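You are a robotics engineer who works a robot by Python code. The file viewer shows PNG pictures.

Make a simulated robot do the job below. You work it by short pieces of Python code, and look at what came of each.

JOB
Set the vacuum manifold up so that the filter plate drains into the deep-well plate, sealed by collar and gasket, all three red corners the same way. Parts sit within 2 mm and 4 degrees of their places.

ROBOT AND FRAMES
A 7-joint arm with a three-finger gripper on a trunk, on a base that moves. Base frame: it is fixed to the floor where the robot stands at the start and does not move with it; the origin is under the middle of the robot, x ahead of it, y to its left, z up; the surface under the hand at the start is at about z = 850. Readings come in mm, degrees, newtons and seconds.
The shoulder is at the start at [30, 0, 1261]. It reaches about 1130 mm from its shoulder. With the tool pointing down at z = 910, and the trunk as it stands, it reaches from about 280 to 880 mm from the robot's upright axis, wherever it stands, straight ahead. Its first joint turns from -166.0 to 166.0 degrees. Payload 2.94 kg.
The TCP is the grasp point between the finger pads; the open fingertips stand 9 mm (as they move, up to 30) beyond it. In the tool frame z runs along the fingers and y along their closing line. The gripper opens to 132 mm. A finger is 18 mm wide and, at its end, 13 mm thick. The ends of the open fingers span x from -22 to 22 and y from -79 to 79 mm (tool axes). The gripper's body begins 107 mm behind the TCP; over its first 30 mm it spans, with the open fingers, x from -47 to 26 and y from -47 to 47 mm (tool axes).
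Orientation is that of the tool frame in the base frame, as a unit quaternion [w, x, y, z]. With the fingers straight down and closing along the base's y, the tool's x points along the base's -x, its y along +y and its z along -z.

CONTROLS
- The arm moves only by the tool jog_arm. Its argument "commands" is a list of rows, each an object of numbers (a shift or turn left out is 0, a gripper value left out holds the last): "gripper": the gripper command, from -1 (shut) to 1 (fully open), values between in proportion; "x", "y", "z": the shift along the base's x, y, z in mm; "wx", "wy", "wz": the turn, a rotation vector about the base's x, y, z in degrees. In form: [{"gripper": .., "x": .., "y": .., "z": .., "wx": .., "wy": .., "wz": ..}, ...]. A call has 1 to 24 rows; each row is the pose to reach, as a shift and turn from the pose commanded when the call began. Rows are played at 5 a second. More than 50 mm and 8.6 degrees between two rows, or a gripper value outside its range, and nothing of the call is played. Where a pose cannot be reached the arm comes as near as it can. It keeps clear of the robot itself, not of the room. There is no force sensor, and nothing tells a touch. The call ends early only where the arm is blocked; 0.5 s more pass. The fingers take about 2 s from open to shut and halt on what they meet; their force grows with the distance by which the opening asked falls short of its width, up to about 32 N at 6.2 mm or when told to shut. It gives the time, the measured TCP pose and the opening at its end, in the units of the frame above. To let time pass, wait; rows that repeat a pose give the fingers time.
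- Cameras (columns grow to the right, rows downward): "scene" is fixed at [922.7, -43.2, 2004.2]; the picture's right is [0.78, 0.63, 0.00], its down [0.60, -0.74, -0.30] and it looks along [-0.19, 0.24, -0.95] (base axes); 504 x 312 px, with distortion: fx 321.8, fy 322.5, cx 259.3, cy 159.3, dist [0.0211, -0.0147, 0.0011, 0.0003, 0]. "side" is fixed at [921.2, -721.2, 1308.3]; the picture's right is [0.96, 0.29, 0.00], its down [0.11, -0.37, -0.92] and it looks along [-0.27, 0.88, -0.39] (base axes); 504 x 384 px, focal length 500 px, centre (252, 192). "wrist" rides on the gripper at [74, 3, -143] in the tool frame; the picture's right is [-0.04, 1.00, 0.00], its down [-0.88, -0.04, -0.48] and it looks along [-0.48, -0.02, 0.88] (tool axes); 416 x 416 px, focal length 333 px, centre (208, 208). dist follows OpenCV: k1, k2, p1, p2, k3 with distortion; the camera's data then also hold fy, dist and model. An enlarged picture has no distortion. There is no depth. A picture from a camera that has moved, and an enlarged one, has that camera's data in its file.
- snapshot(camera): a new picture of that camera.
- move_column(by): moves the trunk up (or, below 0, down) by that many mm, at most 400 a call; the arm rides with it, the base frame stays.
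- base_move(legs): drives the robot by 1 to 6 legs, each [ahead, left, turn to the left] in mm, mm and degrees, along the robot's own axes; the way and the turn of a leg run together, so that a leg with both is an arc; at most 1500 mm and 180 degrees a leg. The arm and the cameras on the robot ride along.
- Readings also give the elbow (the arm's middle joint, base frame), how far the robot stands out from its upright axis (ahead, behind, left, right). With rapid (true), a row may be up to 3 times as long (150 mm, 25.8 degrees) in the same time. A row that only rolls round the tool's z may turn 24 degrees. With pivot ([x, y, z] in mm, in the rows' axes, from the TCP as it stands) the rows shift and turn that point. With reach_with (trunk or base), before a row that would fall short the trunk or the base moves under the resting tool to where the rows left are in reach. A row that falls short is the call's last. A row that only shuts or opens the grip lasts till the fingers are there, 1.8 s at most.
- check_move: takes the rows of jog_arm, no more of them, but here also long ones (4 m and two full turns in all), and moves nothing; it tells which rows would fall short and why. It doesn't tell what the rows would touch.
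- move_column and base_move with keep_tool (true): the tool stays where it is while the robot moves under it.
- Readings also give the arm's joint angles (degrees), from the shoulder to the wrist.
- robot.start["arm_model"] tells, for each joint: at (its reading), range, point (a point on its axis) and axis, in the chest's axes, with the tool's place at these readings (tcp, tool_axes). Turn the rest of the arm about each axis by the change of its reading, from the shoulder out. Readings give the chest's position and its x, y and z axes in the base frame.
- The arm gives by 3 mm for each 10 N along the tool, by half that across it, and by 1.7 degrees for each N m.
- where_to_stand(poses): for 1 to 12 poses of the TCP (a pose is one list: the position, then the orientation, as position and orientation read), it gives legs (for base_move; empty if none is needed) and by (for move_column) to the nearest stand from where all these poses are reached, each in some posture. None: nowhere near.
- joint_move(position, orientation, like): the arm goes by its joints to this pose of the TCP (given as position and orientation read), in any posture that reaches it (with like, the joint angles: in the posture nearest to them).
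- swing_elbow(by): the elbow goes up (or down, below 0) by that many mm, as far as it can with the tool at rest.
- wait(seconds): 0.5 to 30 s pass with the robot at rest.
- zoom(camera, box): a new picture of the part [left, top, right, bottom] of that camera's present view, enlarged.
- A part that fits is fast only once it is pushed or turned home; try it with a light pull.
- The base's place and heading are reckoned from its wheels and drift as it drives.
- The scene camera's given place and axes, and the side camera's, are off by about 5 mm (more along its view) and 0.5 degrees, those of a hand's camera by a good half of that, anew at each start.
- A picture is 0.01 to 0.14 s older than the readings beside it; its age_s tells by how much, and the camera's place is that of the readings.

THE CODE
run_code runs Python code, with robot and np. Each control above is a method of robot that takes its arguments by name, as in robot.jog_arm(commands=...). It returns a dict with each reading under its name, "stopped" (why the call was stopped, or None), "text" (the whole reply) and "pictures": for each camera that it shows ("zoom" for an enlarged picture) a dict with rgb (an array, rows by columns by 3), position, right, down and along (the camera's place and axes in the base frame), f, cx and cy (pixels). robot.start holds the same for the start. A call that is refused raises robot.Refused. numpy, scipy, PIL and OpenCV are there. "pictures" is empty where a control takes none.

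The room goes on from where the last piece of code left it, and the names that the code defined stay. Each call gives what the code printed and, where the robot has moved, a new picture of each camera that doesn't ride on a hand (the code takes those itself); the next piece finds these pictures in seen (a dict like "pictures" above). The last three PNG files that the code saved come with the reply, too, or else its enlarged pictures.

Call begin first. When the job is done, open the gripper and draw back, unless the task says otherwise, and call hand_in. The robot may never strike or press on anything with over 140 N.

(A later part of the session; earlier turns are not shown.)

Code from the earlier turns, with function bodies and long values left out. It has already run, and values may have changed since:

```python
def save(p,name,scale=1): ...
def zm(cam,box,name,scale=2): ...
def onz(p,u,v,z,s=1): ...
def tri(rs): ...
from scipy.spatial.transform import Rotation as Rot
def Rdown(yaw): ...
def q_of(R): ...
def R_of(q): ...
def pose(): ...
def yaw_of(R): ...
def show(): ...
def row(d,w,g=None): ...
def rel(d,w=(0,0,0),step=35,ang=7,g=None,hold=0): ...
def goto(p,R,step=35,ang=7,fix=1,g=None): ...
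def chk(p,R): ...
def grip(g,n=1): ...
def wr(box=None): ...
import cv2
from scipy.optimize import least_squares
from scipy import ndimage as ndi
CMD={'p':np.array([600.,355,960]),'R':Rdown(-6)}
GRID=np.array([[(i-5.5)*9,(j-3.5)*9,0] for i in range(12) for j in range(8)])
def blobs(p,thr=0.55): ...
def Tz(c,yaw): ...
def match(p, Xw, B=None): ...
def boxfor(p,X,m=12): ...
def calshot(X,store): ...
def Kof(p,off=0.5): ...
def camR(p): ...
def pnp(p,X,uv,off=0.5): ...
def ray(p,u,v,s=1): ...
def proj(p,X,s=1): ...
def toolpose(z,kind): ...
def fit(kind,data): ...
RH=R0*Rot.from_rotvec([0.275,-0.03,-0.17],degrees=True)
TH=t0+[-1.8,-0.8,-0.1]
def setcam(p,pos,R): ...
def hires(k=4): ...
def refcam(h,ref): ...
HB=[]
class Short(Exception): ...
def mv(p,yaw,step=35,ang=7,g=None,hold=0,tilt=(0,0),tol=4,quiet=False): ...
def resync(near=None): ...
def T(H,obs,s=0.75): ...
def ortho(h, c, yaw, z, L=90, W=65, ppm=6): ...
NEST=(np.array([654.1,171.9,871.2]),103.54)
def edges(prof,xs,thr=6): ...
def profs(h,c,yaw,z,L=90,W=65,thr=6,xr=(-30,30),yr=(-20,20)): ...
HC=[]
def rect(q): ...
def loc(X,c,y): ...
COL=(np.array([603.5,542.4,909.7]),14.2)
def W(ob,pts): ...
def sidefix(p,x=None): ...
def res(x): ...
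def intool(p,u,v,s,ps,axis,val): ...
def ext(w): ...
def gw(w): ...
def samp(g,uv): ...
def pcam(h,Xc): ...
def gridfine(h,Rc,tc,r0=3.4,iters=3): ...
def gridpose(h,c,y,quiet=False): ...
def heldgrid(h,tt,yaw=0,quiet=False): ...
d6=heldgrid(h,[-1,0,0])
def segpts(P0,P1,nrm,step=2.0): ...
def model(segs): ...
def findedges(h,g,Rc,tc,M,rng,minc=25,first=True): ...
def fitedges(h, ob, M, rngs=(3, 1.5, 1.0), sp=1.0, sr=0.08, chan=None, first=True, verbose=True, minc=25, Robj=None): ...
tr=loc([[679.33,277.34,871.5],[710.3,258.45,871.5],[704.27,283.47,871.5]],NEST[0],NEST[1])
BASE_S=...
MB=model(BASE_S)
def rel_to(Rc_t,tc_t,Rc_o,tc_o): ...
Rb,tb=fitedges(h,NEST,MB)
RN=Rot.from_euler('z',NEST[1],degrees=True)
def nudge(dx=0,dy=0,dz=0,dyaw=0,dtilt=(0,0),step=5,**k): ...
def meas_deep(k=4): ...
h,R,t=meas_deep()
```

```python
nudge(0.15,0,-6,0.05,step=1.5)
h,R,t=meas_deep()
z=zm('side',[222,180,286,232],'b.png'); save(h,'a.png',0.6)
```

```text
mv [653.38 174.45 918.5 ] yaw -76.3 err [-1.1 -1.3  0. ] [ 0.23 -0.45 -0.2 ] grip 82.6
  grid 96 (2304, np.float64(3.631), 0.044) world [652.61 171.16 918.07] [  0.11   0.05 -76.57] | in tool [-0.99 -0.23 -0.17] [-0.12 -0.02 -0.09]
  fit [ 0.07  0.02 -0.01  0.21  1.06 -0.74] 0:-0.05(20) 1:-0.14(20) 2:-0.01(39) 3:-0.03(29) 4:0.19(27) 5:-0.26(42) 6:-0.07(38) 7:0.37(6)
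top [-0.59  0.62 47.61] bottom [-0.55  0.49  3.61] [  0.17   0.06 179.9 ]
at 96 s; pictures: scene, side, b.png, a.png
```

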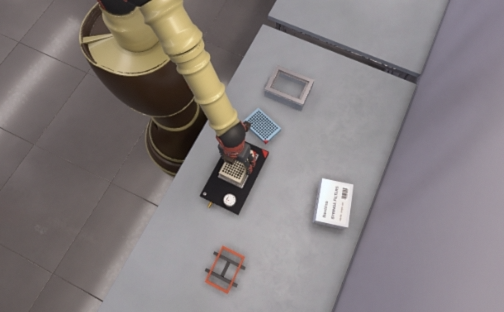

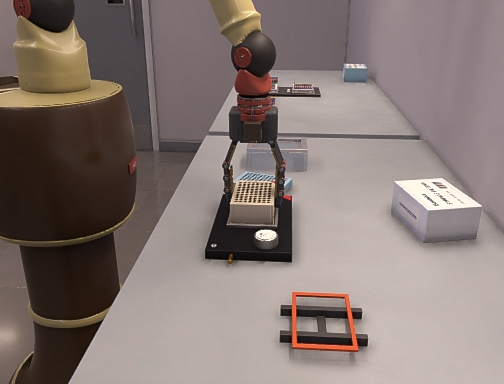

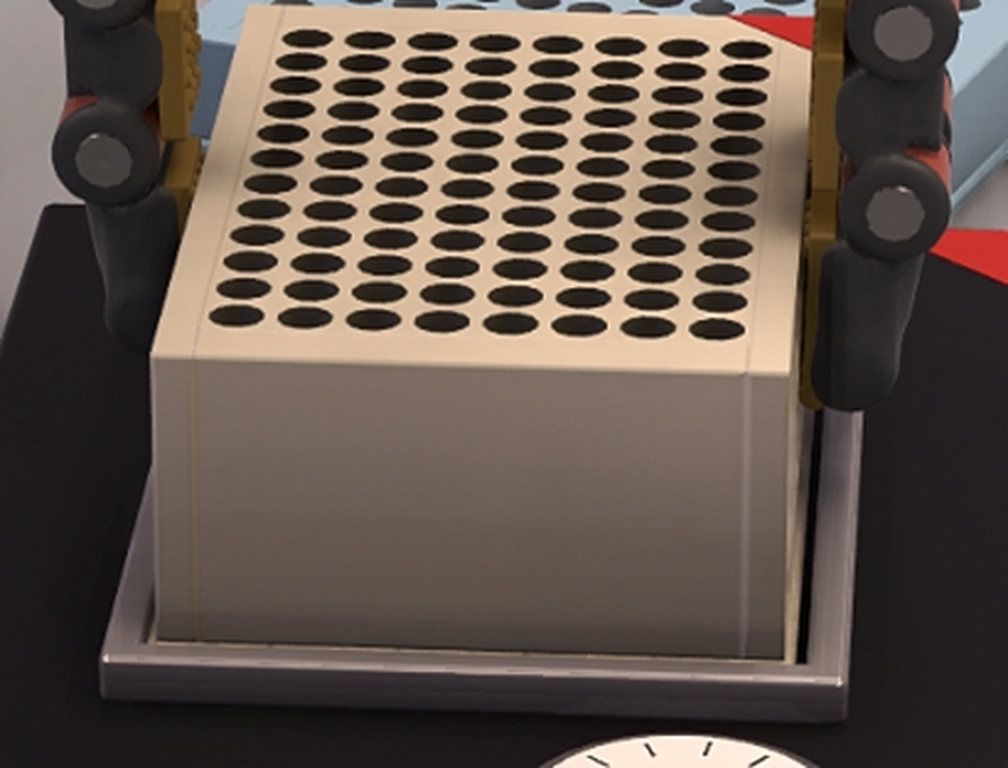

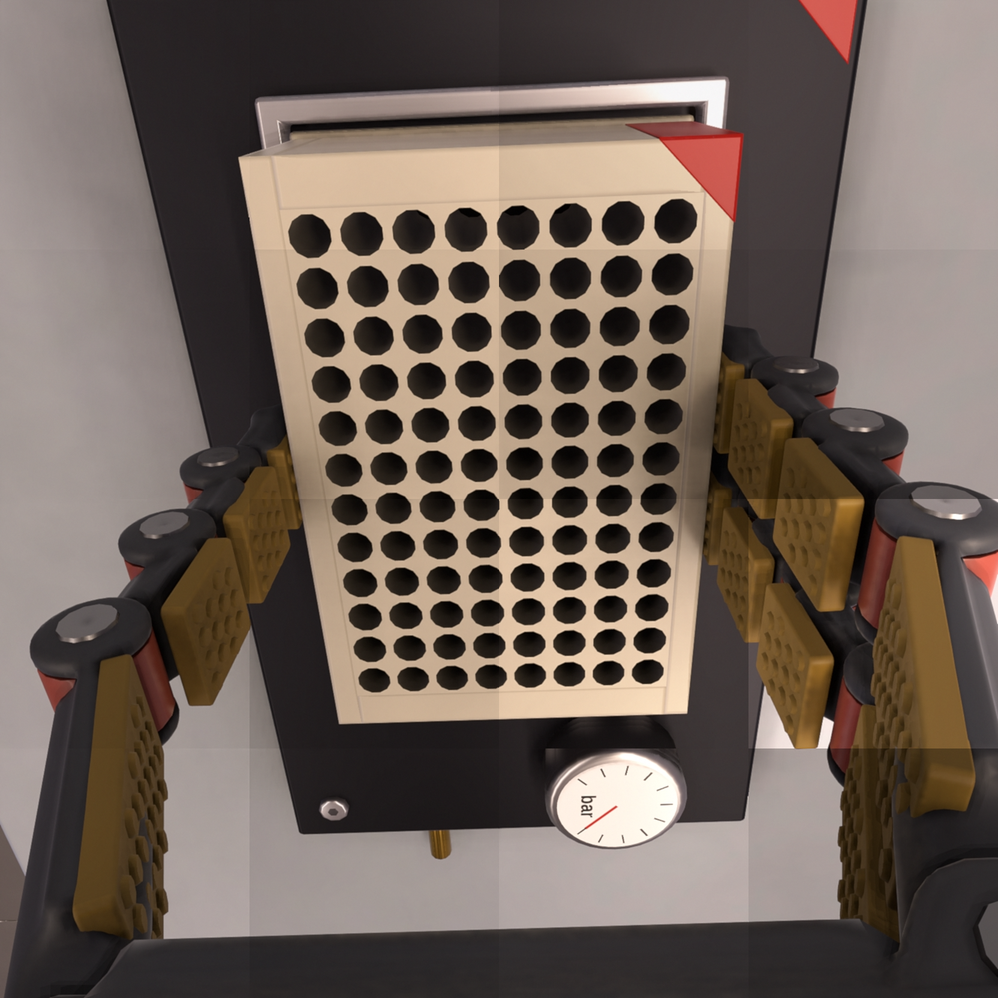

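```python
nudge(0.4,-0.4,-4.2,0,step=1.5)
h,R,t=meas_deep()
if t[2]<44.6:
    print(grip(gw(88),2)); print(grip(gw(104),2))
    h,R,t=meas_deep()
    nudge(0,0,45,step=12)
    h=hires(); d=gridpose(h,NEST[0]+[0,0,44],-76.46); Rb,tb=fitedges(h,NEST,MB); R,t=rel_to(Rb,tb,d[4],d[5]); print(t,R.as_euler('xyz',degrees=True))
z=zm('side',[222,180,286,232],'b.png'); save(h,'a.png',0.6)
```

```text
mv [653.68 174.94 914.3 ] yaw -76.3 err [-1.4 -2.4  1.5] [ 0.14 -0.38 -0.2 ] grip 82.6
  grid 96 (2304, np.float64(3.631), 0.044) world [652.29 171.08 915.58] [  0.07   0.03 -76.55] | in tool [-0.99 -0.23 -0.17] [-0.12 -0.02 -0.09]
  fit [ 0.07  0.04  0.   -0.28  1.32  0.18] 0:-0.06(20) 1:-0.11(20) 2:-0.01(39) 3:-0.03(29) 4:0.20(27) 5:-0.32(42) 6:-0.04(38) 7:0.41(6)
top [-0.12  0.69 44.21] bottom [-0.07  0.58  0.21] [  0.14   0.07 179.9 ]
87.8
103.9
  grid 96 (2304, np.float64(3.63), 0.046) world [652.42 170.79 915.12] [ -0.05   0.11 -76.58] | in tool [-1.16 -0.42 -0.73] [-0.03 -0.14 -0.06]
  fit [ 0.06  0.03 -0.02 -0.5   1.74 -0.1 ] 0:-0.04(20) 1:-0.39(20) 2:-0.02(39) 3:-0.08(28) 4:0.08(27) 5:-0.01(42) 6:-0.37(38) 7:0.17(6)
top [-0.22  0.2  44.02] bottom [-0.1   0.19  0.02] [  0.     0.15 179.9 ]
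mv [653.68 174.94 959.3 ] yaw -76.3 err [-0.2 -1.  -1.3] [ 0.27 -0.04 -0.2 ] grip 103.9
  grid 96 (2304, np.float64(3.61), 0.039) world [652.22 171.72 914.88] [ -0.05   0.11 -76.61] | in tool [-1.33 -0.65 43.38] [-0.02 -0.1  -0.07]
  fit [ 0.05  0.01 -0.09  0.4   1.78 -0.19] 0:-0.04(20) 1:-0.19(20) 2:-0.02(41) 3:-0.05(29) 4:0.22(27) 5:-0.04(42) 6:-0.33(38) 7:0.17(8)
[-0.14  0.13 43.88] [  0.     0.11 179.93]
at 100 s; pictures: scene, side, b.png, a.png
```

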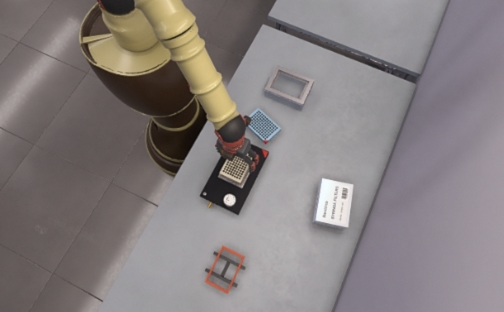

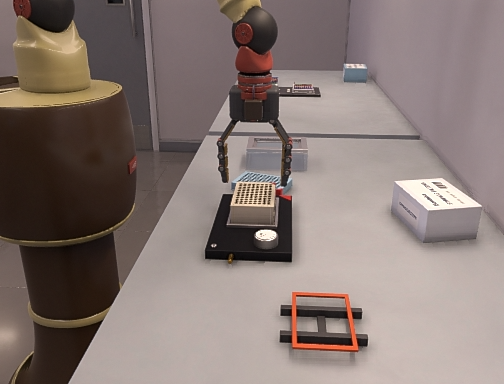

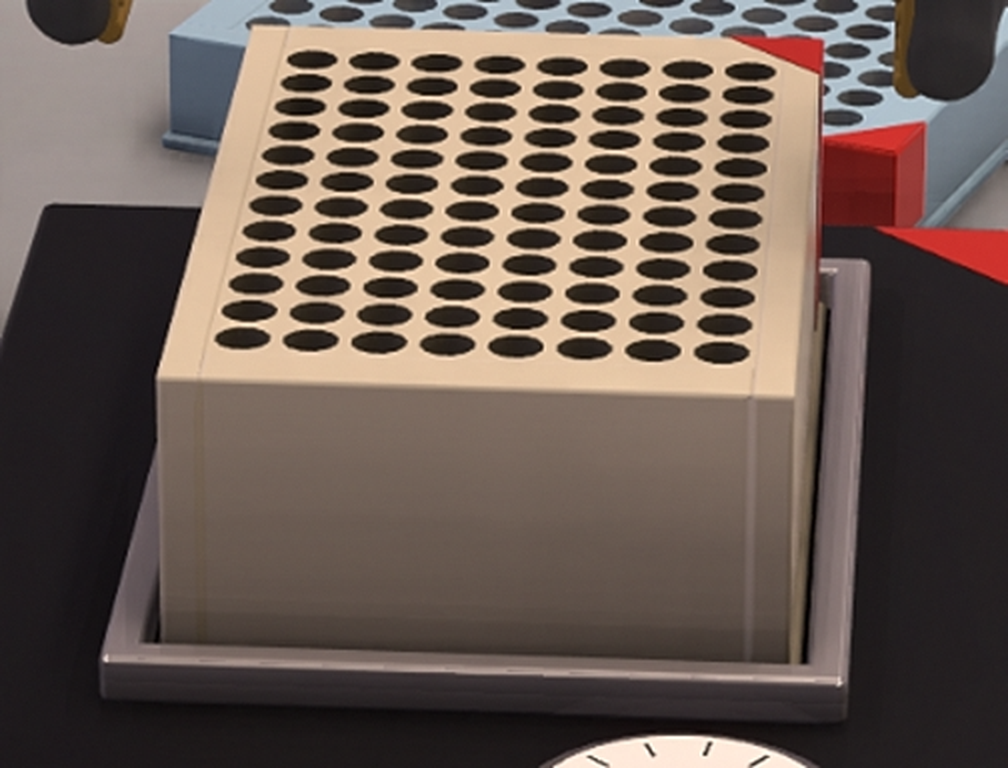

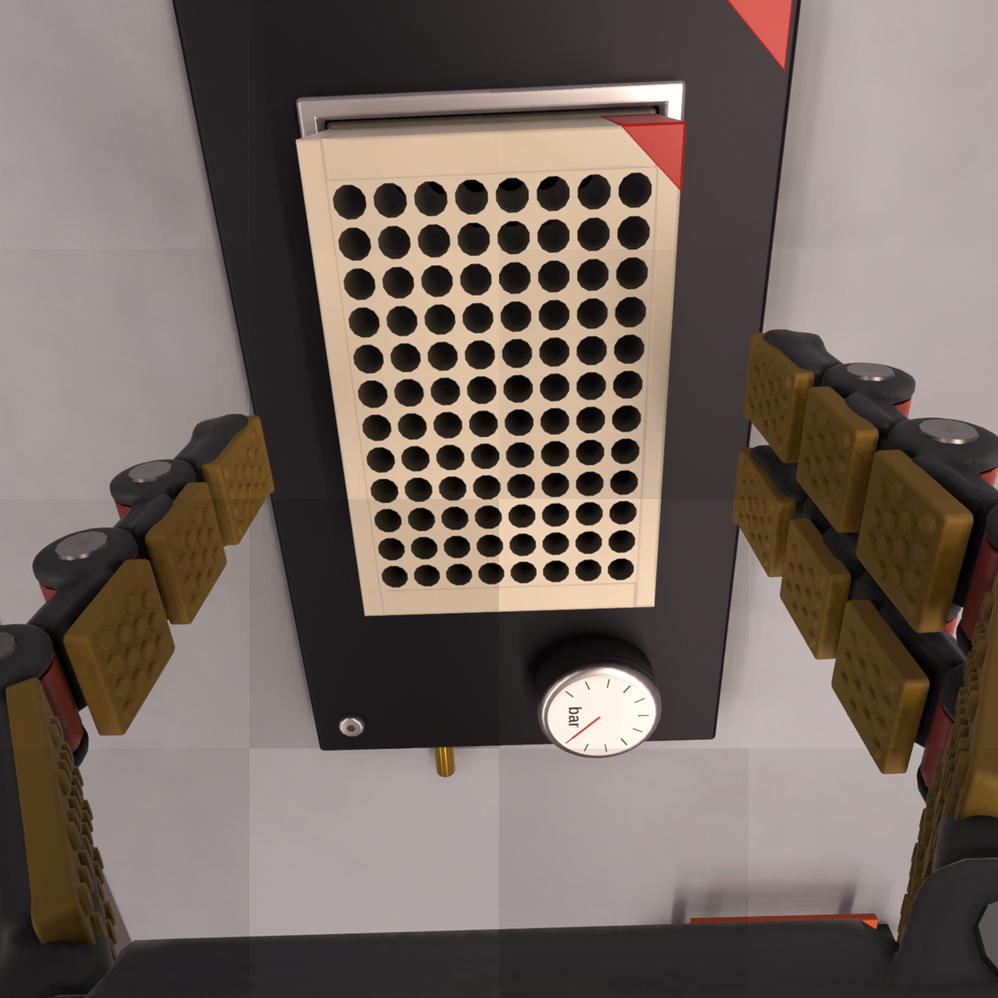

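```python
DEEPOFF=t.copy()
mv(CMD['p']+[0,0,60],-76.4,g=1)
mv([603.5,542.4,1020],14.2,step=30,ang=6)
mv([604.5,543,945],14.2,step=20)
h=hires(); save(h,'a.png',0.75)
def rectsegs(a,b,z,sign,m=5,xs=(1,-1),ys=(1,-1)):
    # sign=+1: brighter outside
    S_=[]
    for s in xs: S_.append(([s*a,-b+m,z],[s*a,b-m,z],[s*sign,0,0]))
    for s in ys: S_.append(([-a+m,s*b,z],[a-m,s*b,z],[0,s*sign,0]))
    return S_
MC=model(rectsegs(56.4,37.2,-9,1)+rectsegs(79.1,58.1,0,-1,xs=(1,)))
for hh in HC[:2]+[h]:
    Rc,tc=fitedges(hh,COL,MC,first=False,minc=15)
print('in tool',TH+RH.apply(tc),(Rdown(0)*RH*Rc).as_euler('xyz',degrees=True))
```

```text
mv [ 653.68  174.94 1019.3 ] yaw -76.4 err [-1.  -2.1  0.2] [ 0.3   0.2  -0.11] grip 132.0
mv [ 603.5  542.4 1020. ] yaw 14.2 err [-0.2 -0.6  0. ] [ 0.21  0.14 -0.06] grip 132.0
mv [604.5 543.  945. ] yaw 14.2 err [ 0.7 -0.5  1. ] [ 0.2   0.26 -0.06] grip 132.0
  fit [-0.01  0.01 -0.01  0.17  0.01 -0.01] 0:0.04(32) 1:-0.06(32) 2:0.25(51) 3:0.13(51) 4:0.08(49) 6:0.00(63)
  fit [ 0.05  0.06  0.03  0.02 -0.03  0.24] 0:-0.07(32) 1:-0.07(32) 2:0.18(51) 3:0.09(51) 4:0.07(51) 5:-0.03(45) 6:-0.05(74)
  fit [ 0.01  0.07 -0.04  2.4   0.18  0.44] 0:-0.25(32) 1:-0.07(15) 2:0.18(46) 3:0.17(51) 4:0.01(53) 5:-0.01(64) 6:0.00(66)
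in tool [-0.8   0.77 34.96] [-0.15 -0.16 -0.06]
at 107 s; pictures: scene, side, a.png
```

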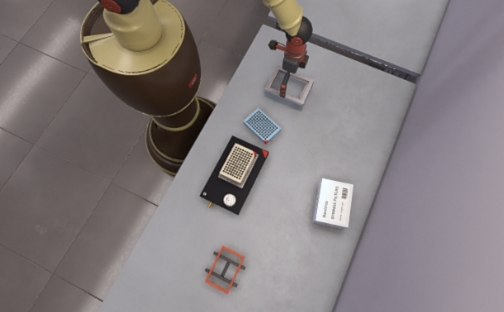

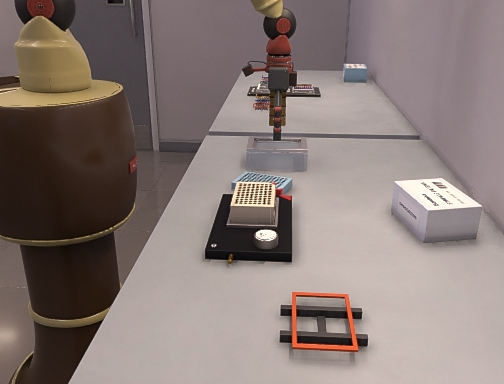

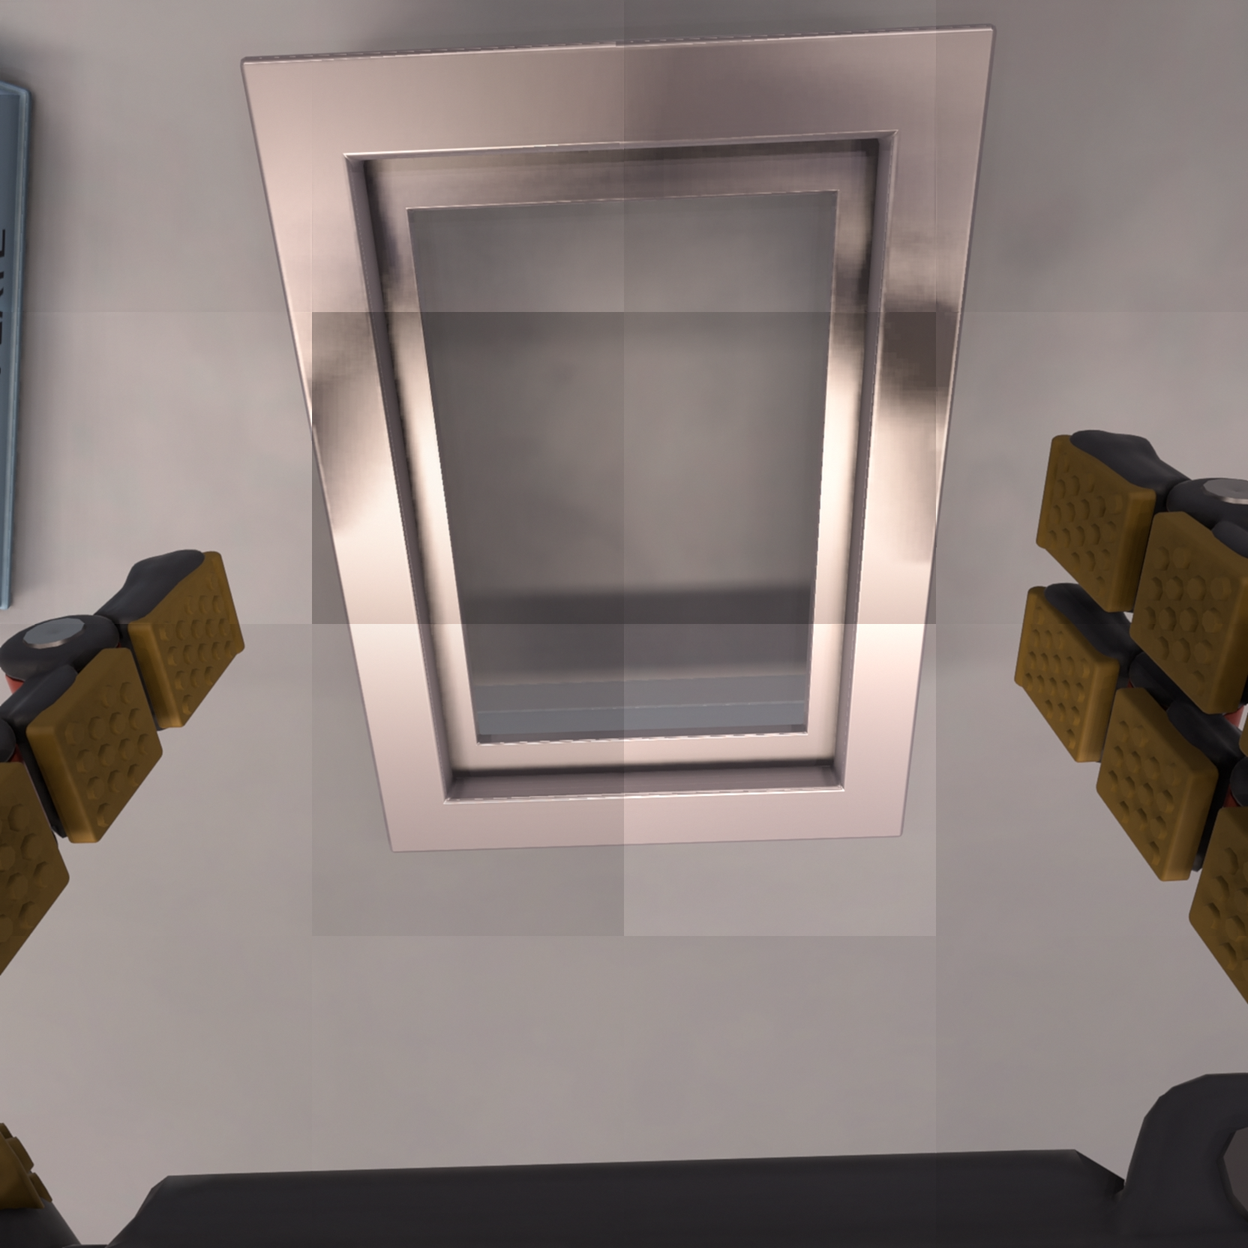

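```python
def held_col(h,guess,sr=0.3,sp=1.5,verbose=True):
    ob=(h['tcp']+h['R'].apply(guess),yaw_of(h['R']))
    Rc,tc=fitedges(h,ob,MC,first=False,minc=15,sr=sr,sp=sp,verbose=verbose,Robj=h['R']*Rdown(0).inv())
    tt=TH+RH.apply(tc); print('  collar in tool',tt,(Rdown(0)*RH*Rc).as_euler('xyz',degrees=True)); return Rc,tc,tt
p=CMD['p']+CMD['R'].apply([-0.7,0.6,0]); p[2]=900
mv(p,14.2,step=10)
h=hires(); Rc,tc,tt=held_col(h,[0,0,-10])
print(grip(gw(121),2)); print(grip(gw(108),3))
h=hires(); Rc,tc,tt=held_col(h,[0,0,-10]); save(h,'a.png',0.6)
z=zm('side',[235,115,319,179],'b.png')
```

```text
mv [605.03 543.75 900.  ] yaw 14.2 err [-1.3 -1.6 -0.8] [ 0.2   0.26 -0.06] grip 132.0
  fit [-0.01  0.09 -0.08  0.8  -0.07  0.69] 0:-0.14(32) 1:-0.05(32) 2:0.24(41) 3:0.15(48) 5:0.01(48) 6:0.03(61)
  collar in tool [ -0.8   -0.07 -10.69] [-0.01  0.09 -0.08]
120.9
118.1
  fit [-0.03  0.03 -0.05  0.53 -0.27 -0.21] 0:-0.12(32) 1:-0.03(32) 2:0.21(41) 3:0.16(47) 5:0.01(62) 6:0.03(61)
  collar in tool [-0.53 -0.27 -9.79] [-0.03  0.03 -0.05]
at 111 s; pictures: scene, side, a.png, b.png
```

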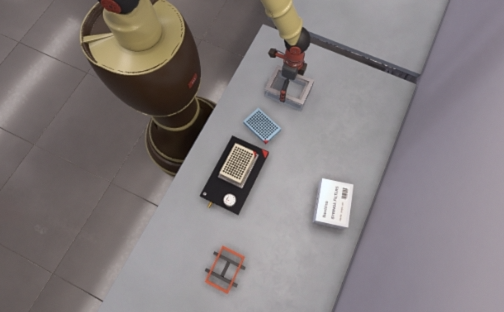

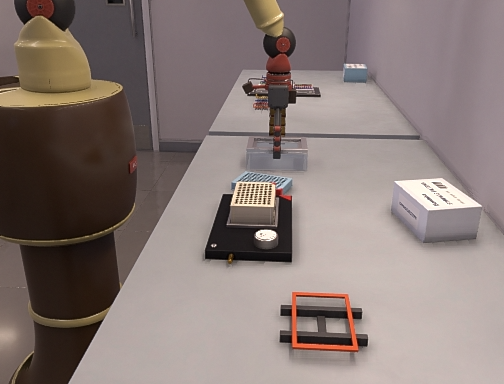

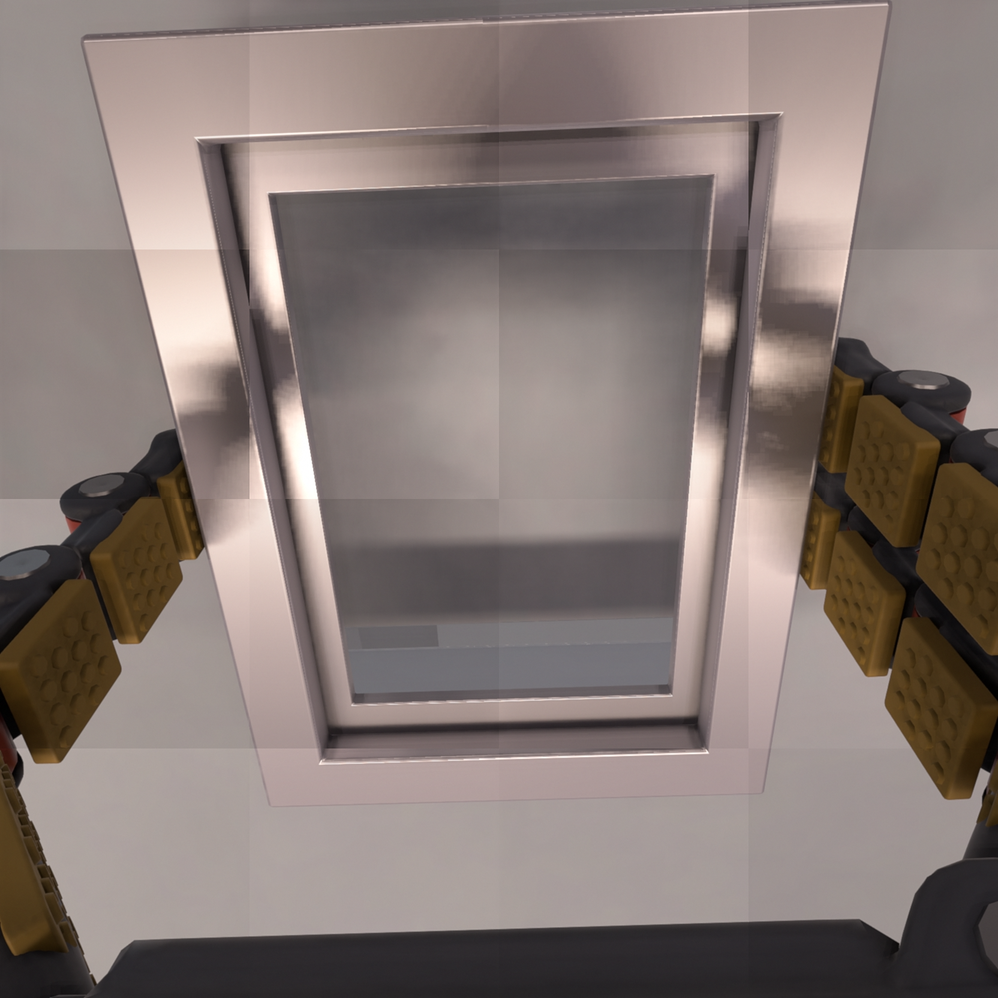

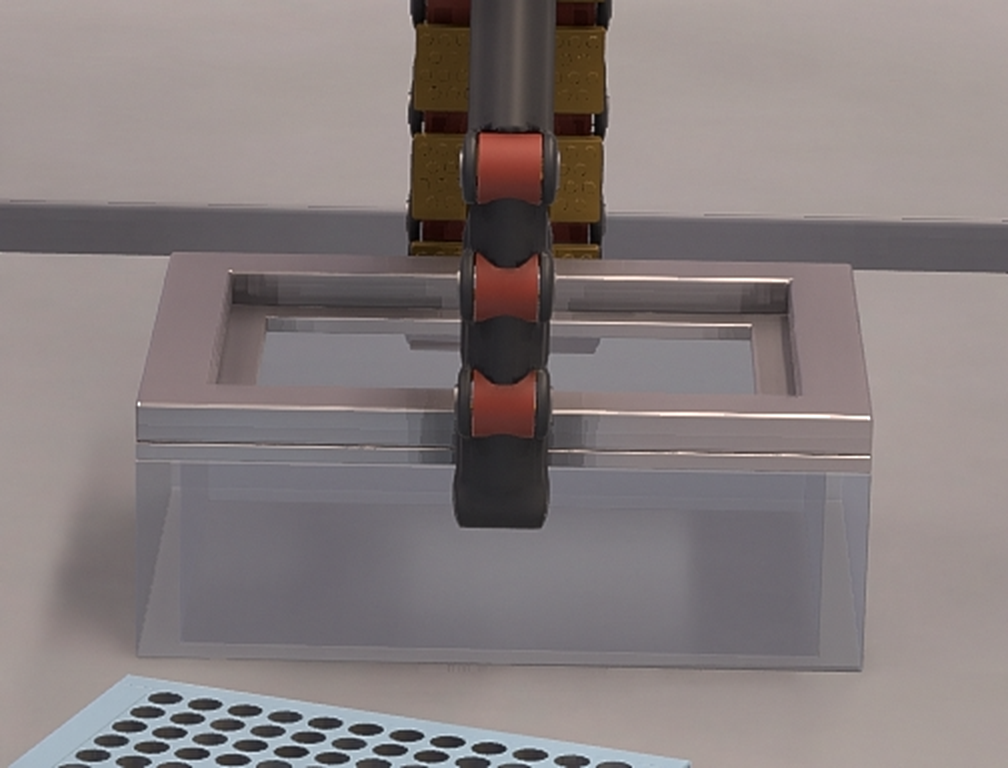

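```python
p=CMD['p'].copy(); p[2]=915; mv(p,14.2,step=5)
h=hires(); Rc,tc,tt=held_col(h,[0,0,-10])
assert abs(tt[2]+9.8)<3
p[2]=1010; mv(p,14.2,step=20)
mv([654.5,174,1010],-76.4,step=25,ang=5,tilt=(0,0))
mv([654.5,174,985],-76.4,step=12)
h=hires(); Rc,tc,tt=held_col(h,[0,0,-10]); save(h,'a.png',0.75)
z=zm('side',[205,135,305,245],'b.png')
```

```text
mv [605.03 543.75 915.  ] yaw 14.2 err [-0.9 -1.   0.5] [-0.01  0.11  0.05] grip 118.1
  fit [-0.03  0.03 -0.04  0.53 -0.27 -0.21] 0:-0.13(32) 1:-0.02(29) 2:0.21(37) 3:0.15(46) 5:0.02(64) 6:0.03(61)
  collar in tool [-0.53 -0.27 -9.79] [-0.03  0.03 -0.04]
mv [ 605.03  543.75 1010.  ] yaw 14.2 err [-1.3 -1.1 -0.1] [-0.03  0.23  0.05] grip 118.1
mv [ 654.5  174.  1010. ] yaw -76.4 err [-0.2 -1.3  0.1] [ 0.11 -0.23  0.21] grip 118.1
mv [654.5 174.  985. ] yaw -76.4 err [-2.1 -0.5 -0.7] [ 0.2  -0.3   0.05] grip 118.1
  fit [ 0.13 -0.07 -0.1   0.52 -0.38 -0.21] 0:-0.29(32) 1:-0.20(24) 2:0.39(51) 3:0.03(44) 4:-0.03(18) 5:0.03(73) 6:-0.02(73)
  collar in tool [-0.52 -0.38 -9.79] [ 0.13 -0.07 -0.1 ]
at 120 s; pictures: scene, side, a.png, b.png
```

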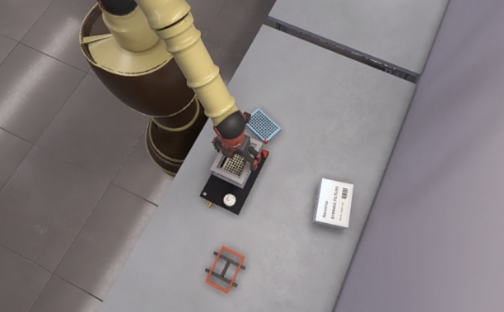

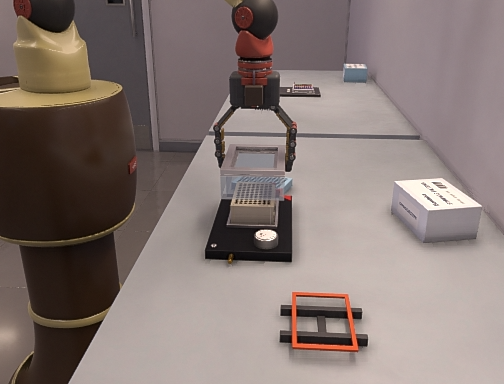

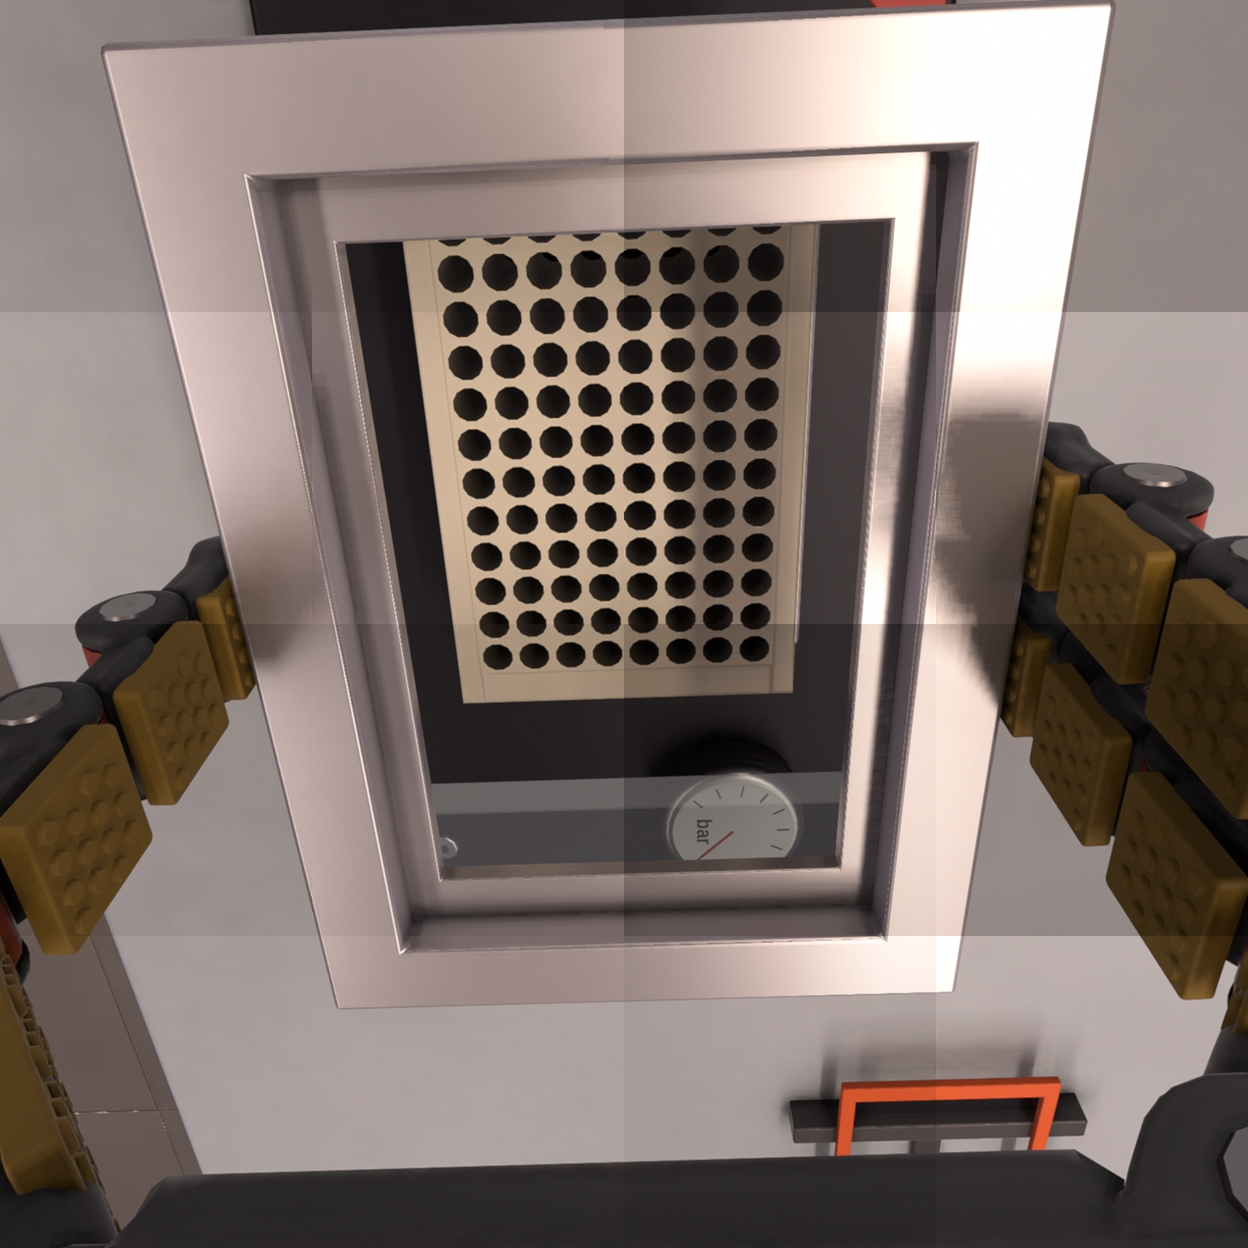

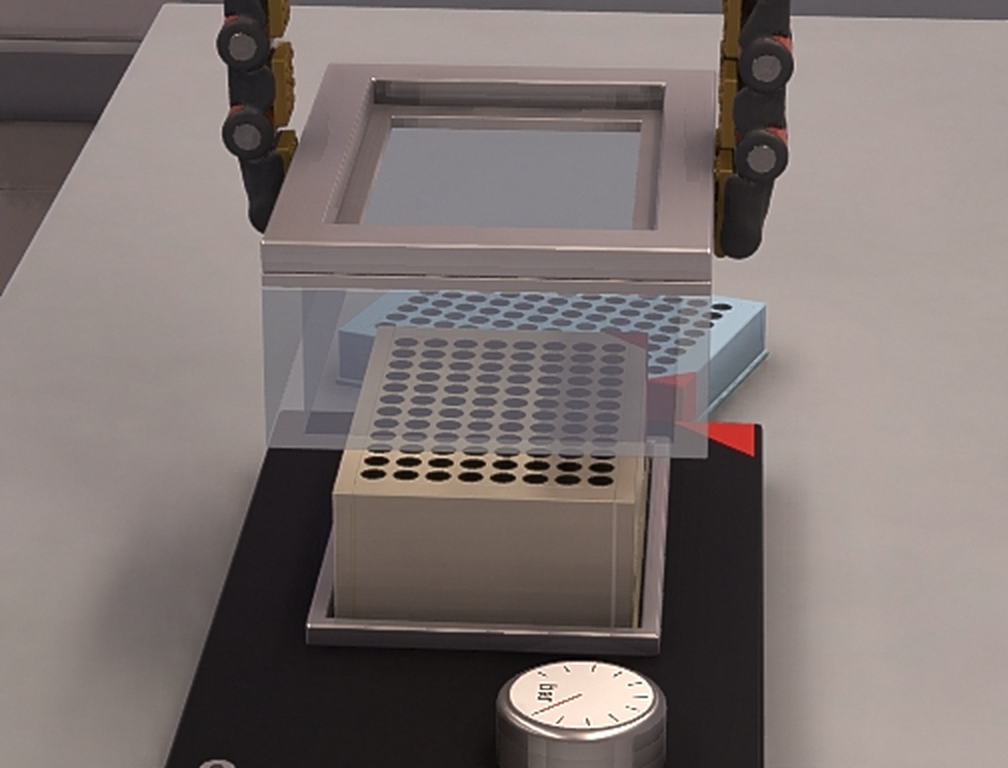

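```python
def match(p,Xw,B=None,rg=0.45):
    if B is None:B=blobs(p)
    uv=proj(p,Xw); pitch=np.linalg.norm(uv[44]-uv[43])
    from scipy.spatial import cKDTree
    T_=cKDTree(B[:,:2]); best=None
    for dx in np.arange(-rg,rg+.01,0.09)*pitch:
        for dy in np.arange(-rg,rg+.01,0.09)*pitch:
            d,_=T_.query(uv+[dx,dy]); s=np.clip(1-d/(0.4*pitch),0,1).sum()
            if best is None or s>best[0]:best=(s,dx,dy)
    q=uv+best[1:]
    for it in range(4):
        d,j=T_.query(q); ok=d<(0.3*pitch if it<2 else 0.1*pitch)
        H,_=cv2.findHomography(GRID[ok,:2],B[j[ok],:2],cv2.RANSAC,0.05*pitch)
        q=cv2.perspectiveTransform(GRID[None,:,:2],H)[0]
    d,j=T_.query(q); ok=d<0.06*pitch
    return np.where(ok)[0],B[j[ok],:2],float(np.sqrt((d[ok]**2).mean()))
RD=Rot.from_euler('z',179.92,degrees=True); TD=np.array([-0.15,0.15,44.0])
def nest_from_deep(h):
    d=gridpose(h,NEST[0]+[-1,0,44],-76.5); Rb=d[4]*RD.inv(); tb=d[5]-Rb.apply(TD); return Rb,tb
def tool_to_cam(tt,Rt): return RH.inv()*Rt, RH.inv().apply(np.array(tt)-TH)
COLT=tool_to_cam([-0.53,-0.27,-9.79],Rdown(0).inv()*Rot.from_euler('xyz',[-0.02,0.02,-0.05],degrees=True))
def meas_col(h=None):
    if h is None:h=hires()
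    Rb,tb=nest_from_deep(h); held_col(h,[-.5,-.3,-9.8],verbose=False)
    R,t=rel_to(Rb,tb,*COLT); b=t+R.apply([0,0,-59]); print('top',t,'bottom',b,R.as_euler('xyz',degrees=True)); return h,R,b
h,R,b=meas_col(h)
nudge(-b[0],-b[1],-(b[2]-10),0,step=6)
h,R,b=meas_col(); save(h,'a.png',0.6)
z=zm('side',[212,170,296,234],'b.png')
```

```text
grid 88 (2163, np.float64(3.605), 0.036) world [651.08 172.06 914.56] [  0.07   0.12 -76.62] | in tool [-0.01 -2.33 69.56] [-0.24  0.04 -0.3 ]
  collar in tool [-0.52 -0.38 -9.78] [ 0.13 -0.07 -0.1 ]
top [ -0.61  -1.58 123.36] bottom [-0.63 -1.81 64.36] [   0.22   -0.02 -179.83]
mv [652.6  174.19 930.64] yaw -76.4 err [-0.6 -1.8 -0.8] [ 0.2  -0.3   0.05] grip 118.1
  grid 84 (2304, np.float64(3.629), 0.043) world [652.42 171.68 914.52] [  0.05   0.11 -76.58] | in tool [-0.6   0.55 15.25] [-0.24 -0.01 -0.29]
  collar in tool [-0.51 -0.31 -9.82] [ 0.01 -0.11 -0.1 ]
top [-0.09  1.07 69.04] bottom [-0.06  0.85 10.04] [   0.22    0.03 -179.84]
at 122 s; pictures: scene, side, a.png, b.png
```

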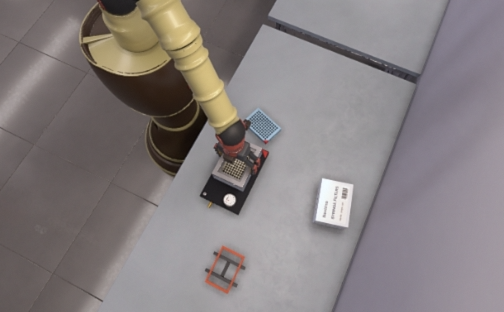

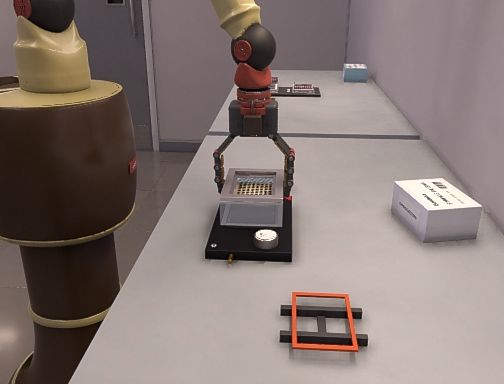

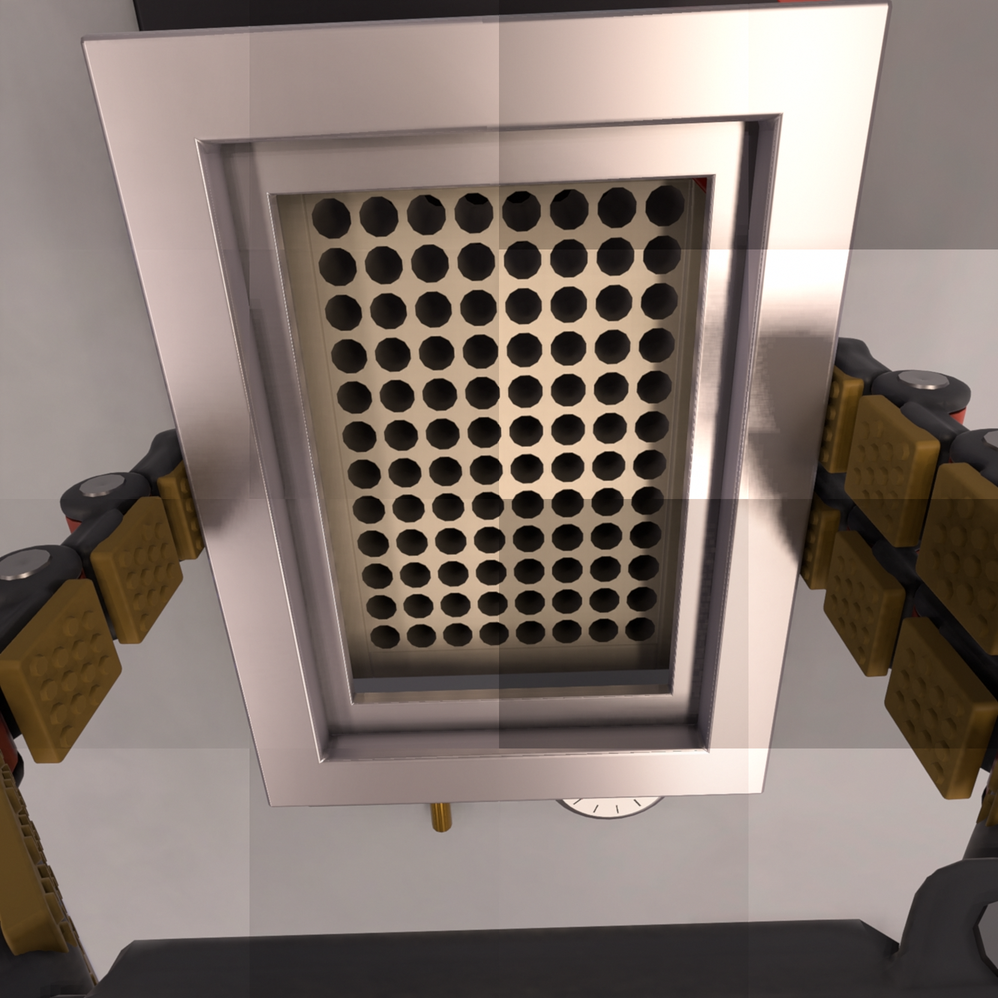

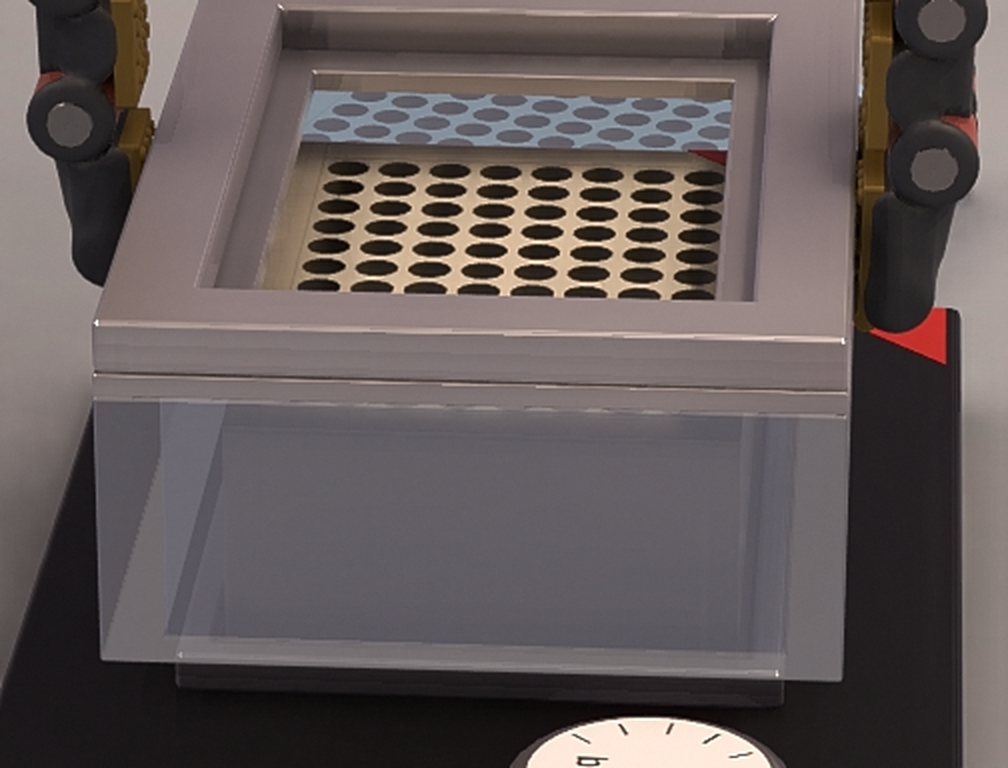

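```python
nudge(0,-0.75,-2.5,-0.12,step=1.5)
h,R,b=meas_col()
for it in range(3):
    if max(abs(b[0]),abs(b[1]))<0.45: break
    nudge(-b[0]*0.7,-b[1]*0.7,0,0,step=1.5); h,R,b=meas_col()
nudge(-b[0]*.5,-b[1]*.5,-(b[2]-3),0,step=1.2); h,R,b=meas_col()
save(h,'a.png',0.6)
z=zm('side',[212,170,296,234],'b.png')
```

```text
mv [653.33 174.37 928.14] yaw -76.5 err [ 0.2 -0.8  0.3] [ 0.11 -0.23  0.33] grip 118.1
  grid 84 (2304, np.float64(3.631), 0.044) world [653.31 171.84 915.45] [  0.02   0.08 -76.5 ] | in tool [-0.65 -0.21 12.68] [-0.21 -0.02 -0.3 ]
  collar in tool [-0.5  -0.21 -9.98] [-0.12 -0.26 -0.05]
top [-0.03  0.3  66.47] bottom [0.01 0.1  7.47] [   0.19    0.04 -179.83]
mv [653.38 174.38 923.67] yaw -76.5 err [-0.3 -0.8  0.8] [ 0.11 -0.23  0.33] grip 118.1
  grid 84 (2304, np.float64(3.63), 0.043) world [652.53 171.57 915.49] [  0.02   0.03 -76.52] | in tool [-0.9  -0.45  8.22] [-0.2  -0.02 -0.31]
  collar in tool [ -0.5   -0.19 -10.02] [-0.14 -0.24 -0.06]
top [ 0.21  0.03 62.02] bottom [ 0.26 -0.15  3.02] [   0.18    0.04 -179.82]
at 124 s; pictures: scene, side, a.png, b.png
```

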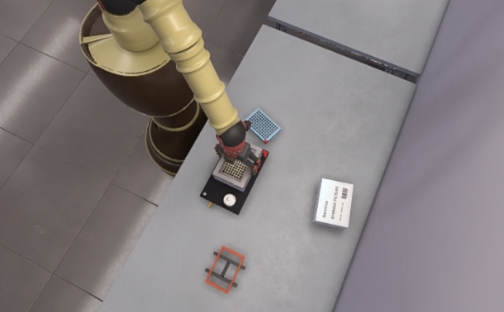

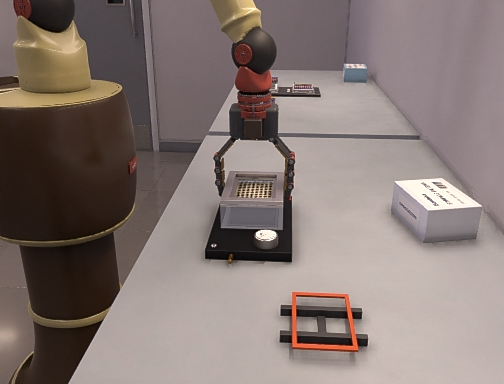

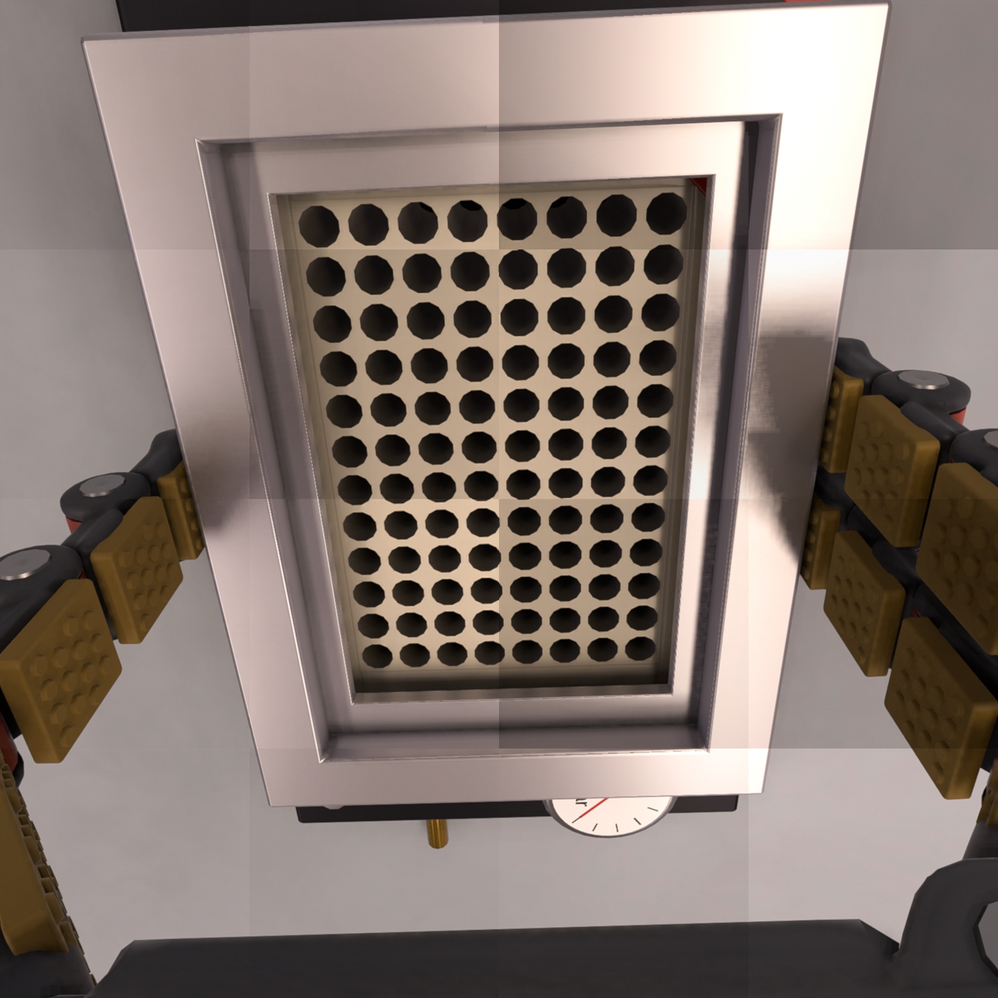

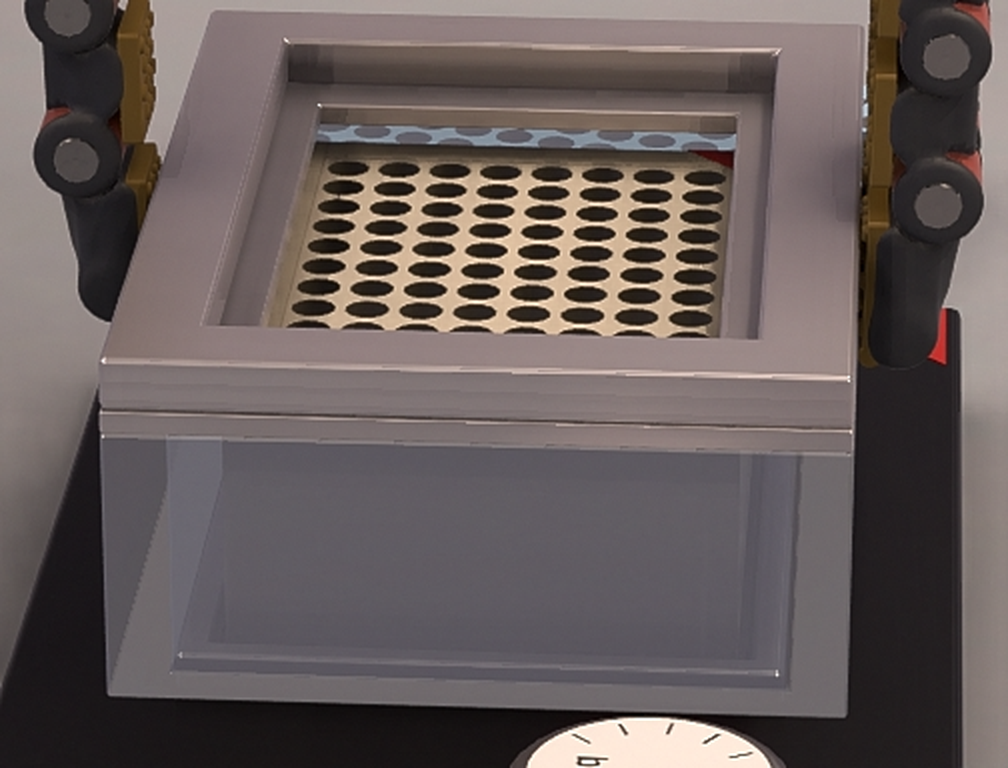

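```python
nudge(-0.1,0.1,-4.2,0,step=1.2); h,R,b=meas_col()
if b[2]<0.6:
    print(grip(gw(122),2)); print(grip(1,2))
    nudge(0,0,45,step=10)
    h=hires(); Rb,tb=nest_from_deep(h)
    Rc,tc=fitedges(h,(NEST[0]+[-1,0,59],-76.46),MC,first=False,minc=15,sr=0.3,sp=2)
    R,t=rel_to(Rb,tb,Rc,tc); print('collar in nest',t,R.as_euler('xyz',degrees=True)); COLN=(R,t)
save(h,'a.png',0.6)
z=zm('side',[212,170,296,234],'b.png')
```

```text
mv [653.3  174.25 919.47] yaw -76.5 err [-0.  -0.1  0.9] [ 0.25 -0.05  0.24] grip 118.1
  grid 96 (2304, np.float64(3.631), 0.043) world [652.26 172.34 915.49] [  0.02   0.04 -76.57] | in tool [-0.6  -0.83  5.03] [-0.05 -0.16 -0.28]
  collar in tool [ -0.48  -0.1  -10.26] [-0.12 -0.06 -0.11]
top [-0.12 -0.4  58.82] bottom [ 0.07 -0.43 -0.18] [   0.03    0.18 -179.85]
121.8
131.9
mv [653.3  174.25 964.47] yaw -76.5 err [-1.3 -1.1  0.2] [0.32 0.04 0.24] grip 131.9
  grid 96 (2304, np.float64(3.61), 0.039) world [652.54 171.28 915.14] [  0.05   0.1  -76.52] | in tool [-0.94  0.09 49.56] [ 0.02 -0.2  -0.25]
  fit [-0.19  0.01  0.12  0.29 -0.18 -0.19] 0:-0.24(32) 1:-0.02(32) 2:0.33(51) 3:-0.00(51) 4:-0.15(43) 5:0.07(57) 6:-0.00(74)
collar in nest [ 0.06 -0.37 58.86] [  -0.24   -0.09 -179.89]
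at 129 s; pictures: scene, side, a.png, b.png
```

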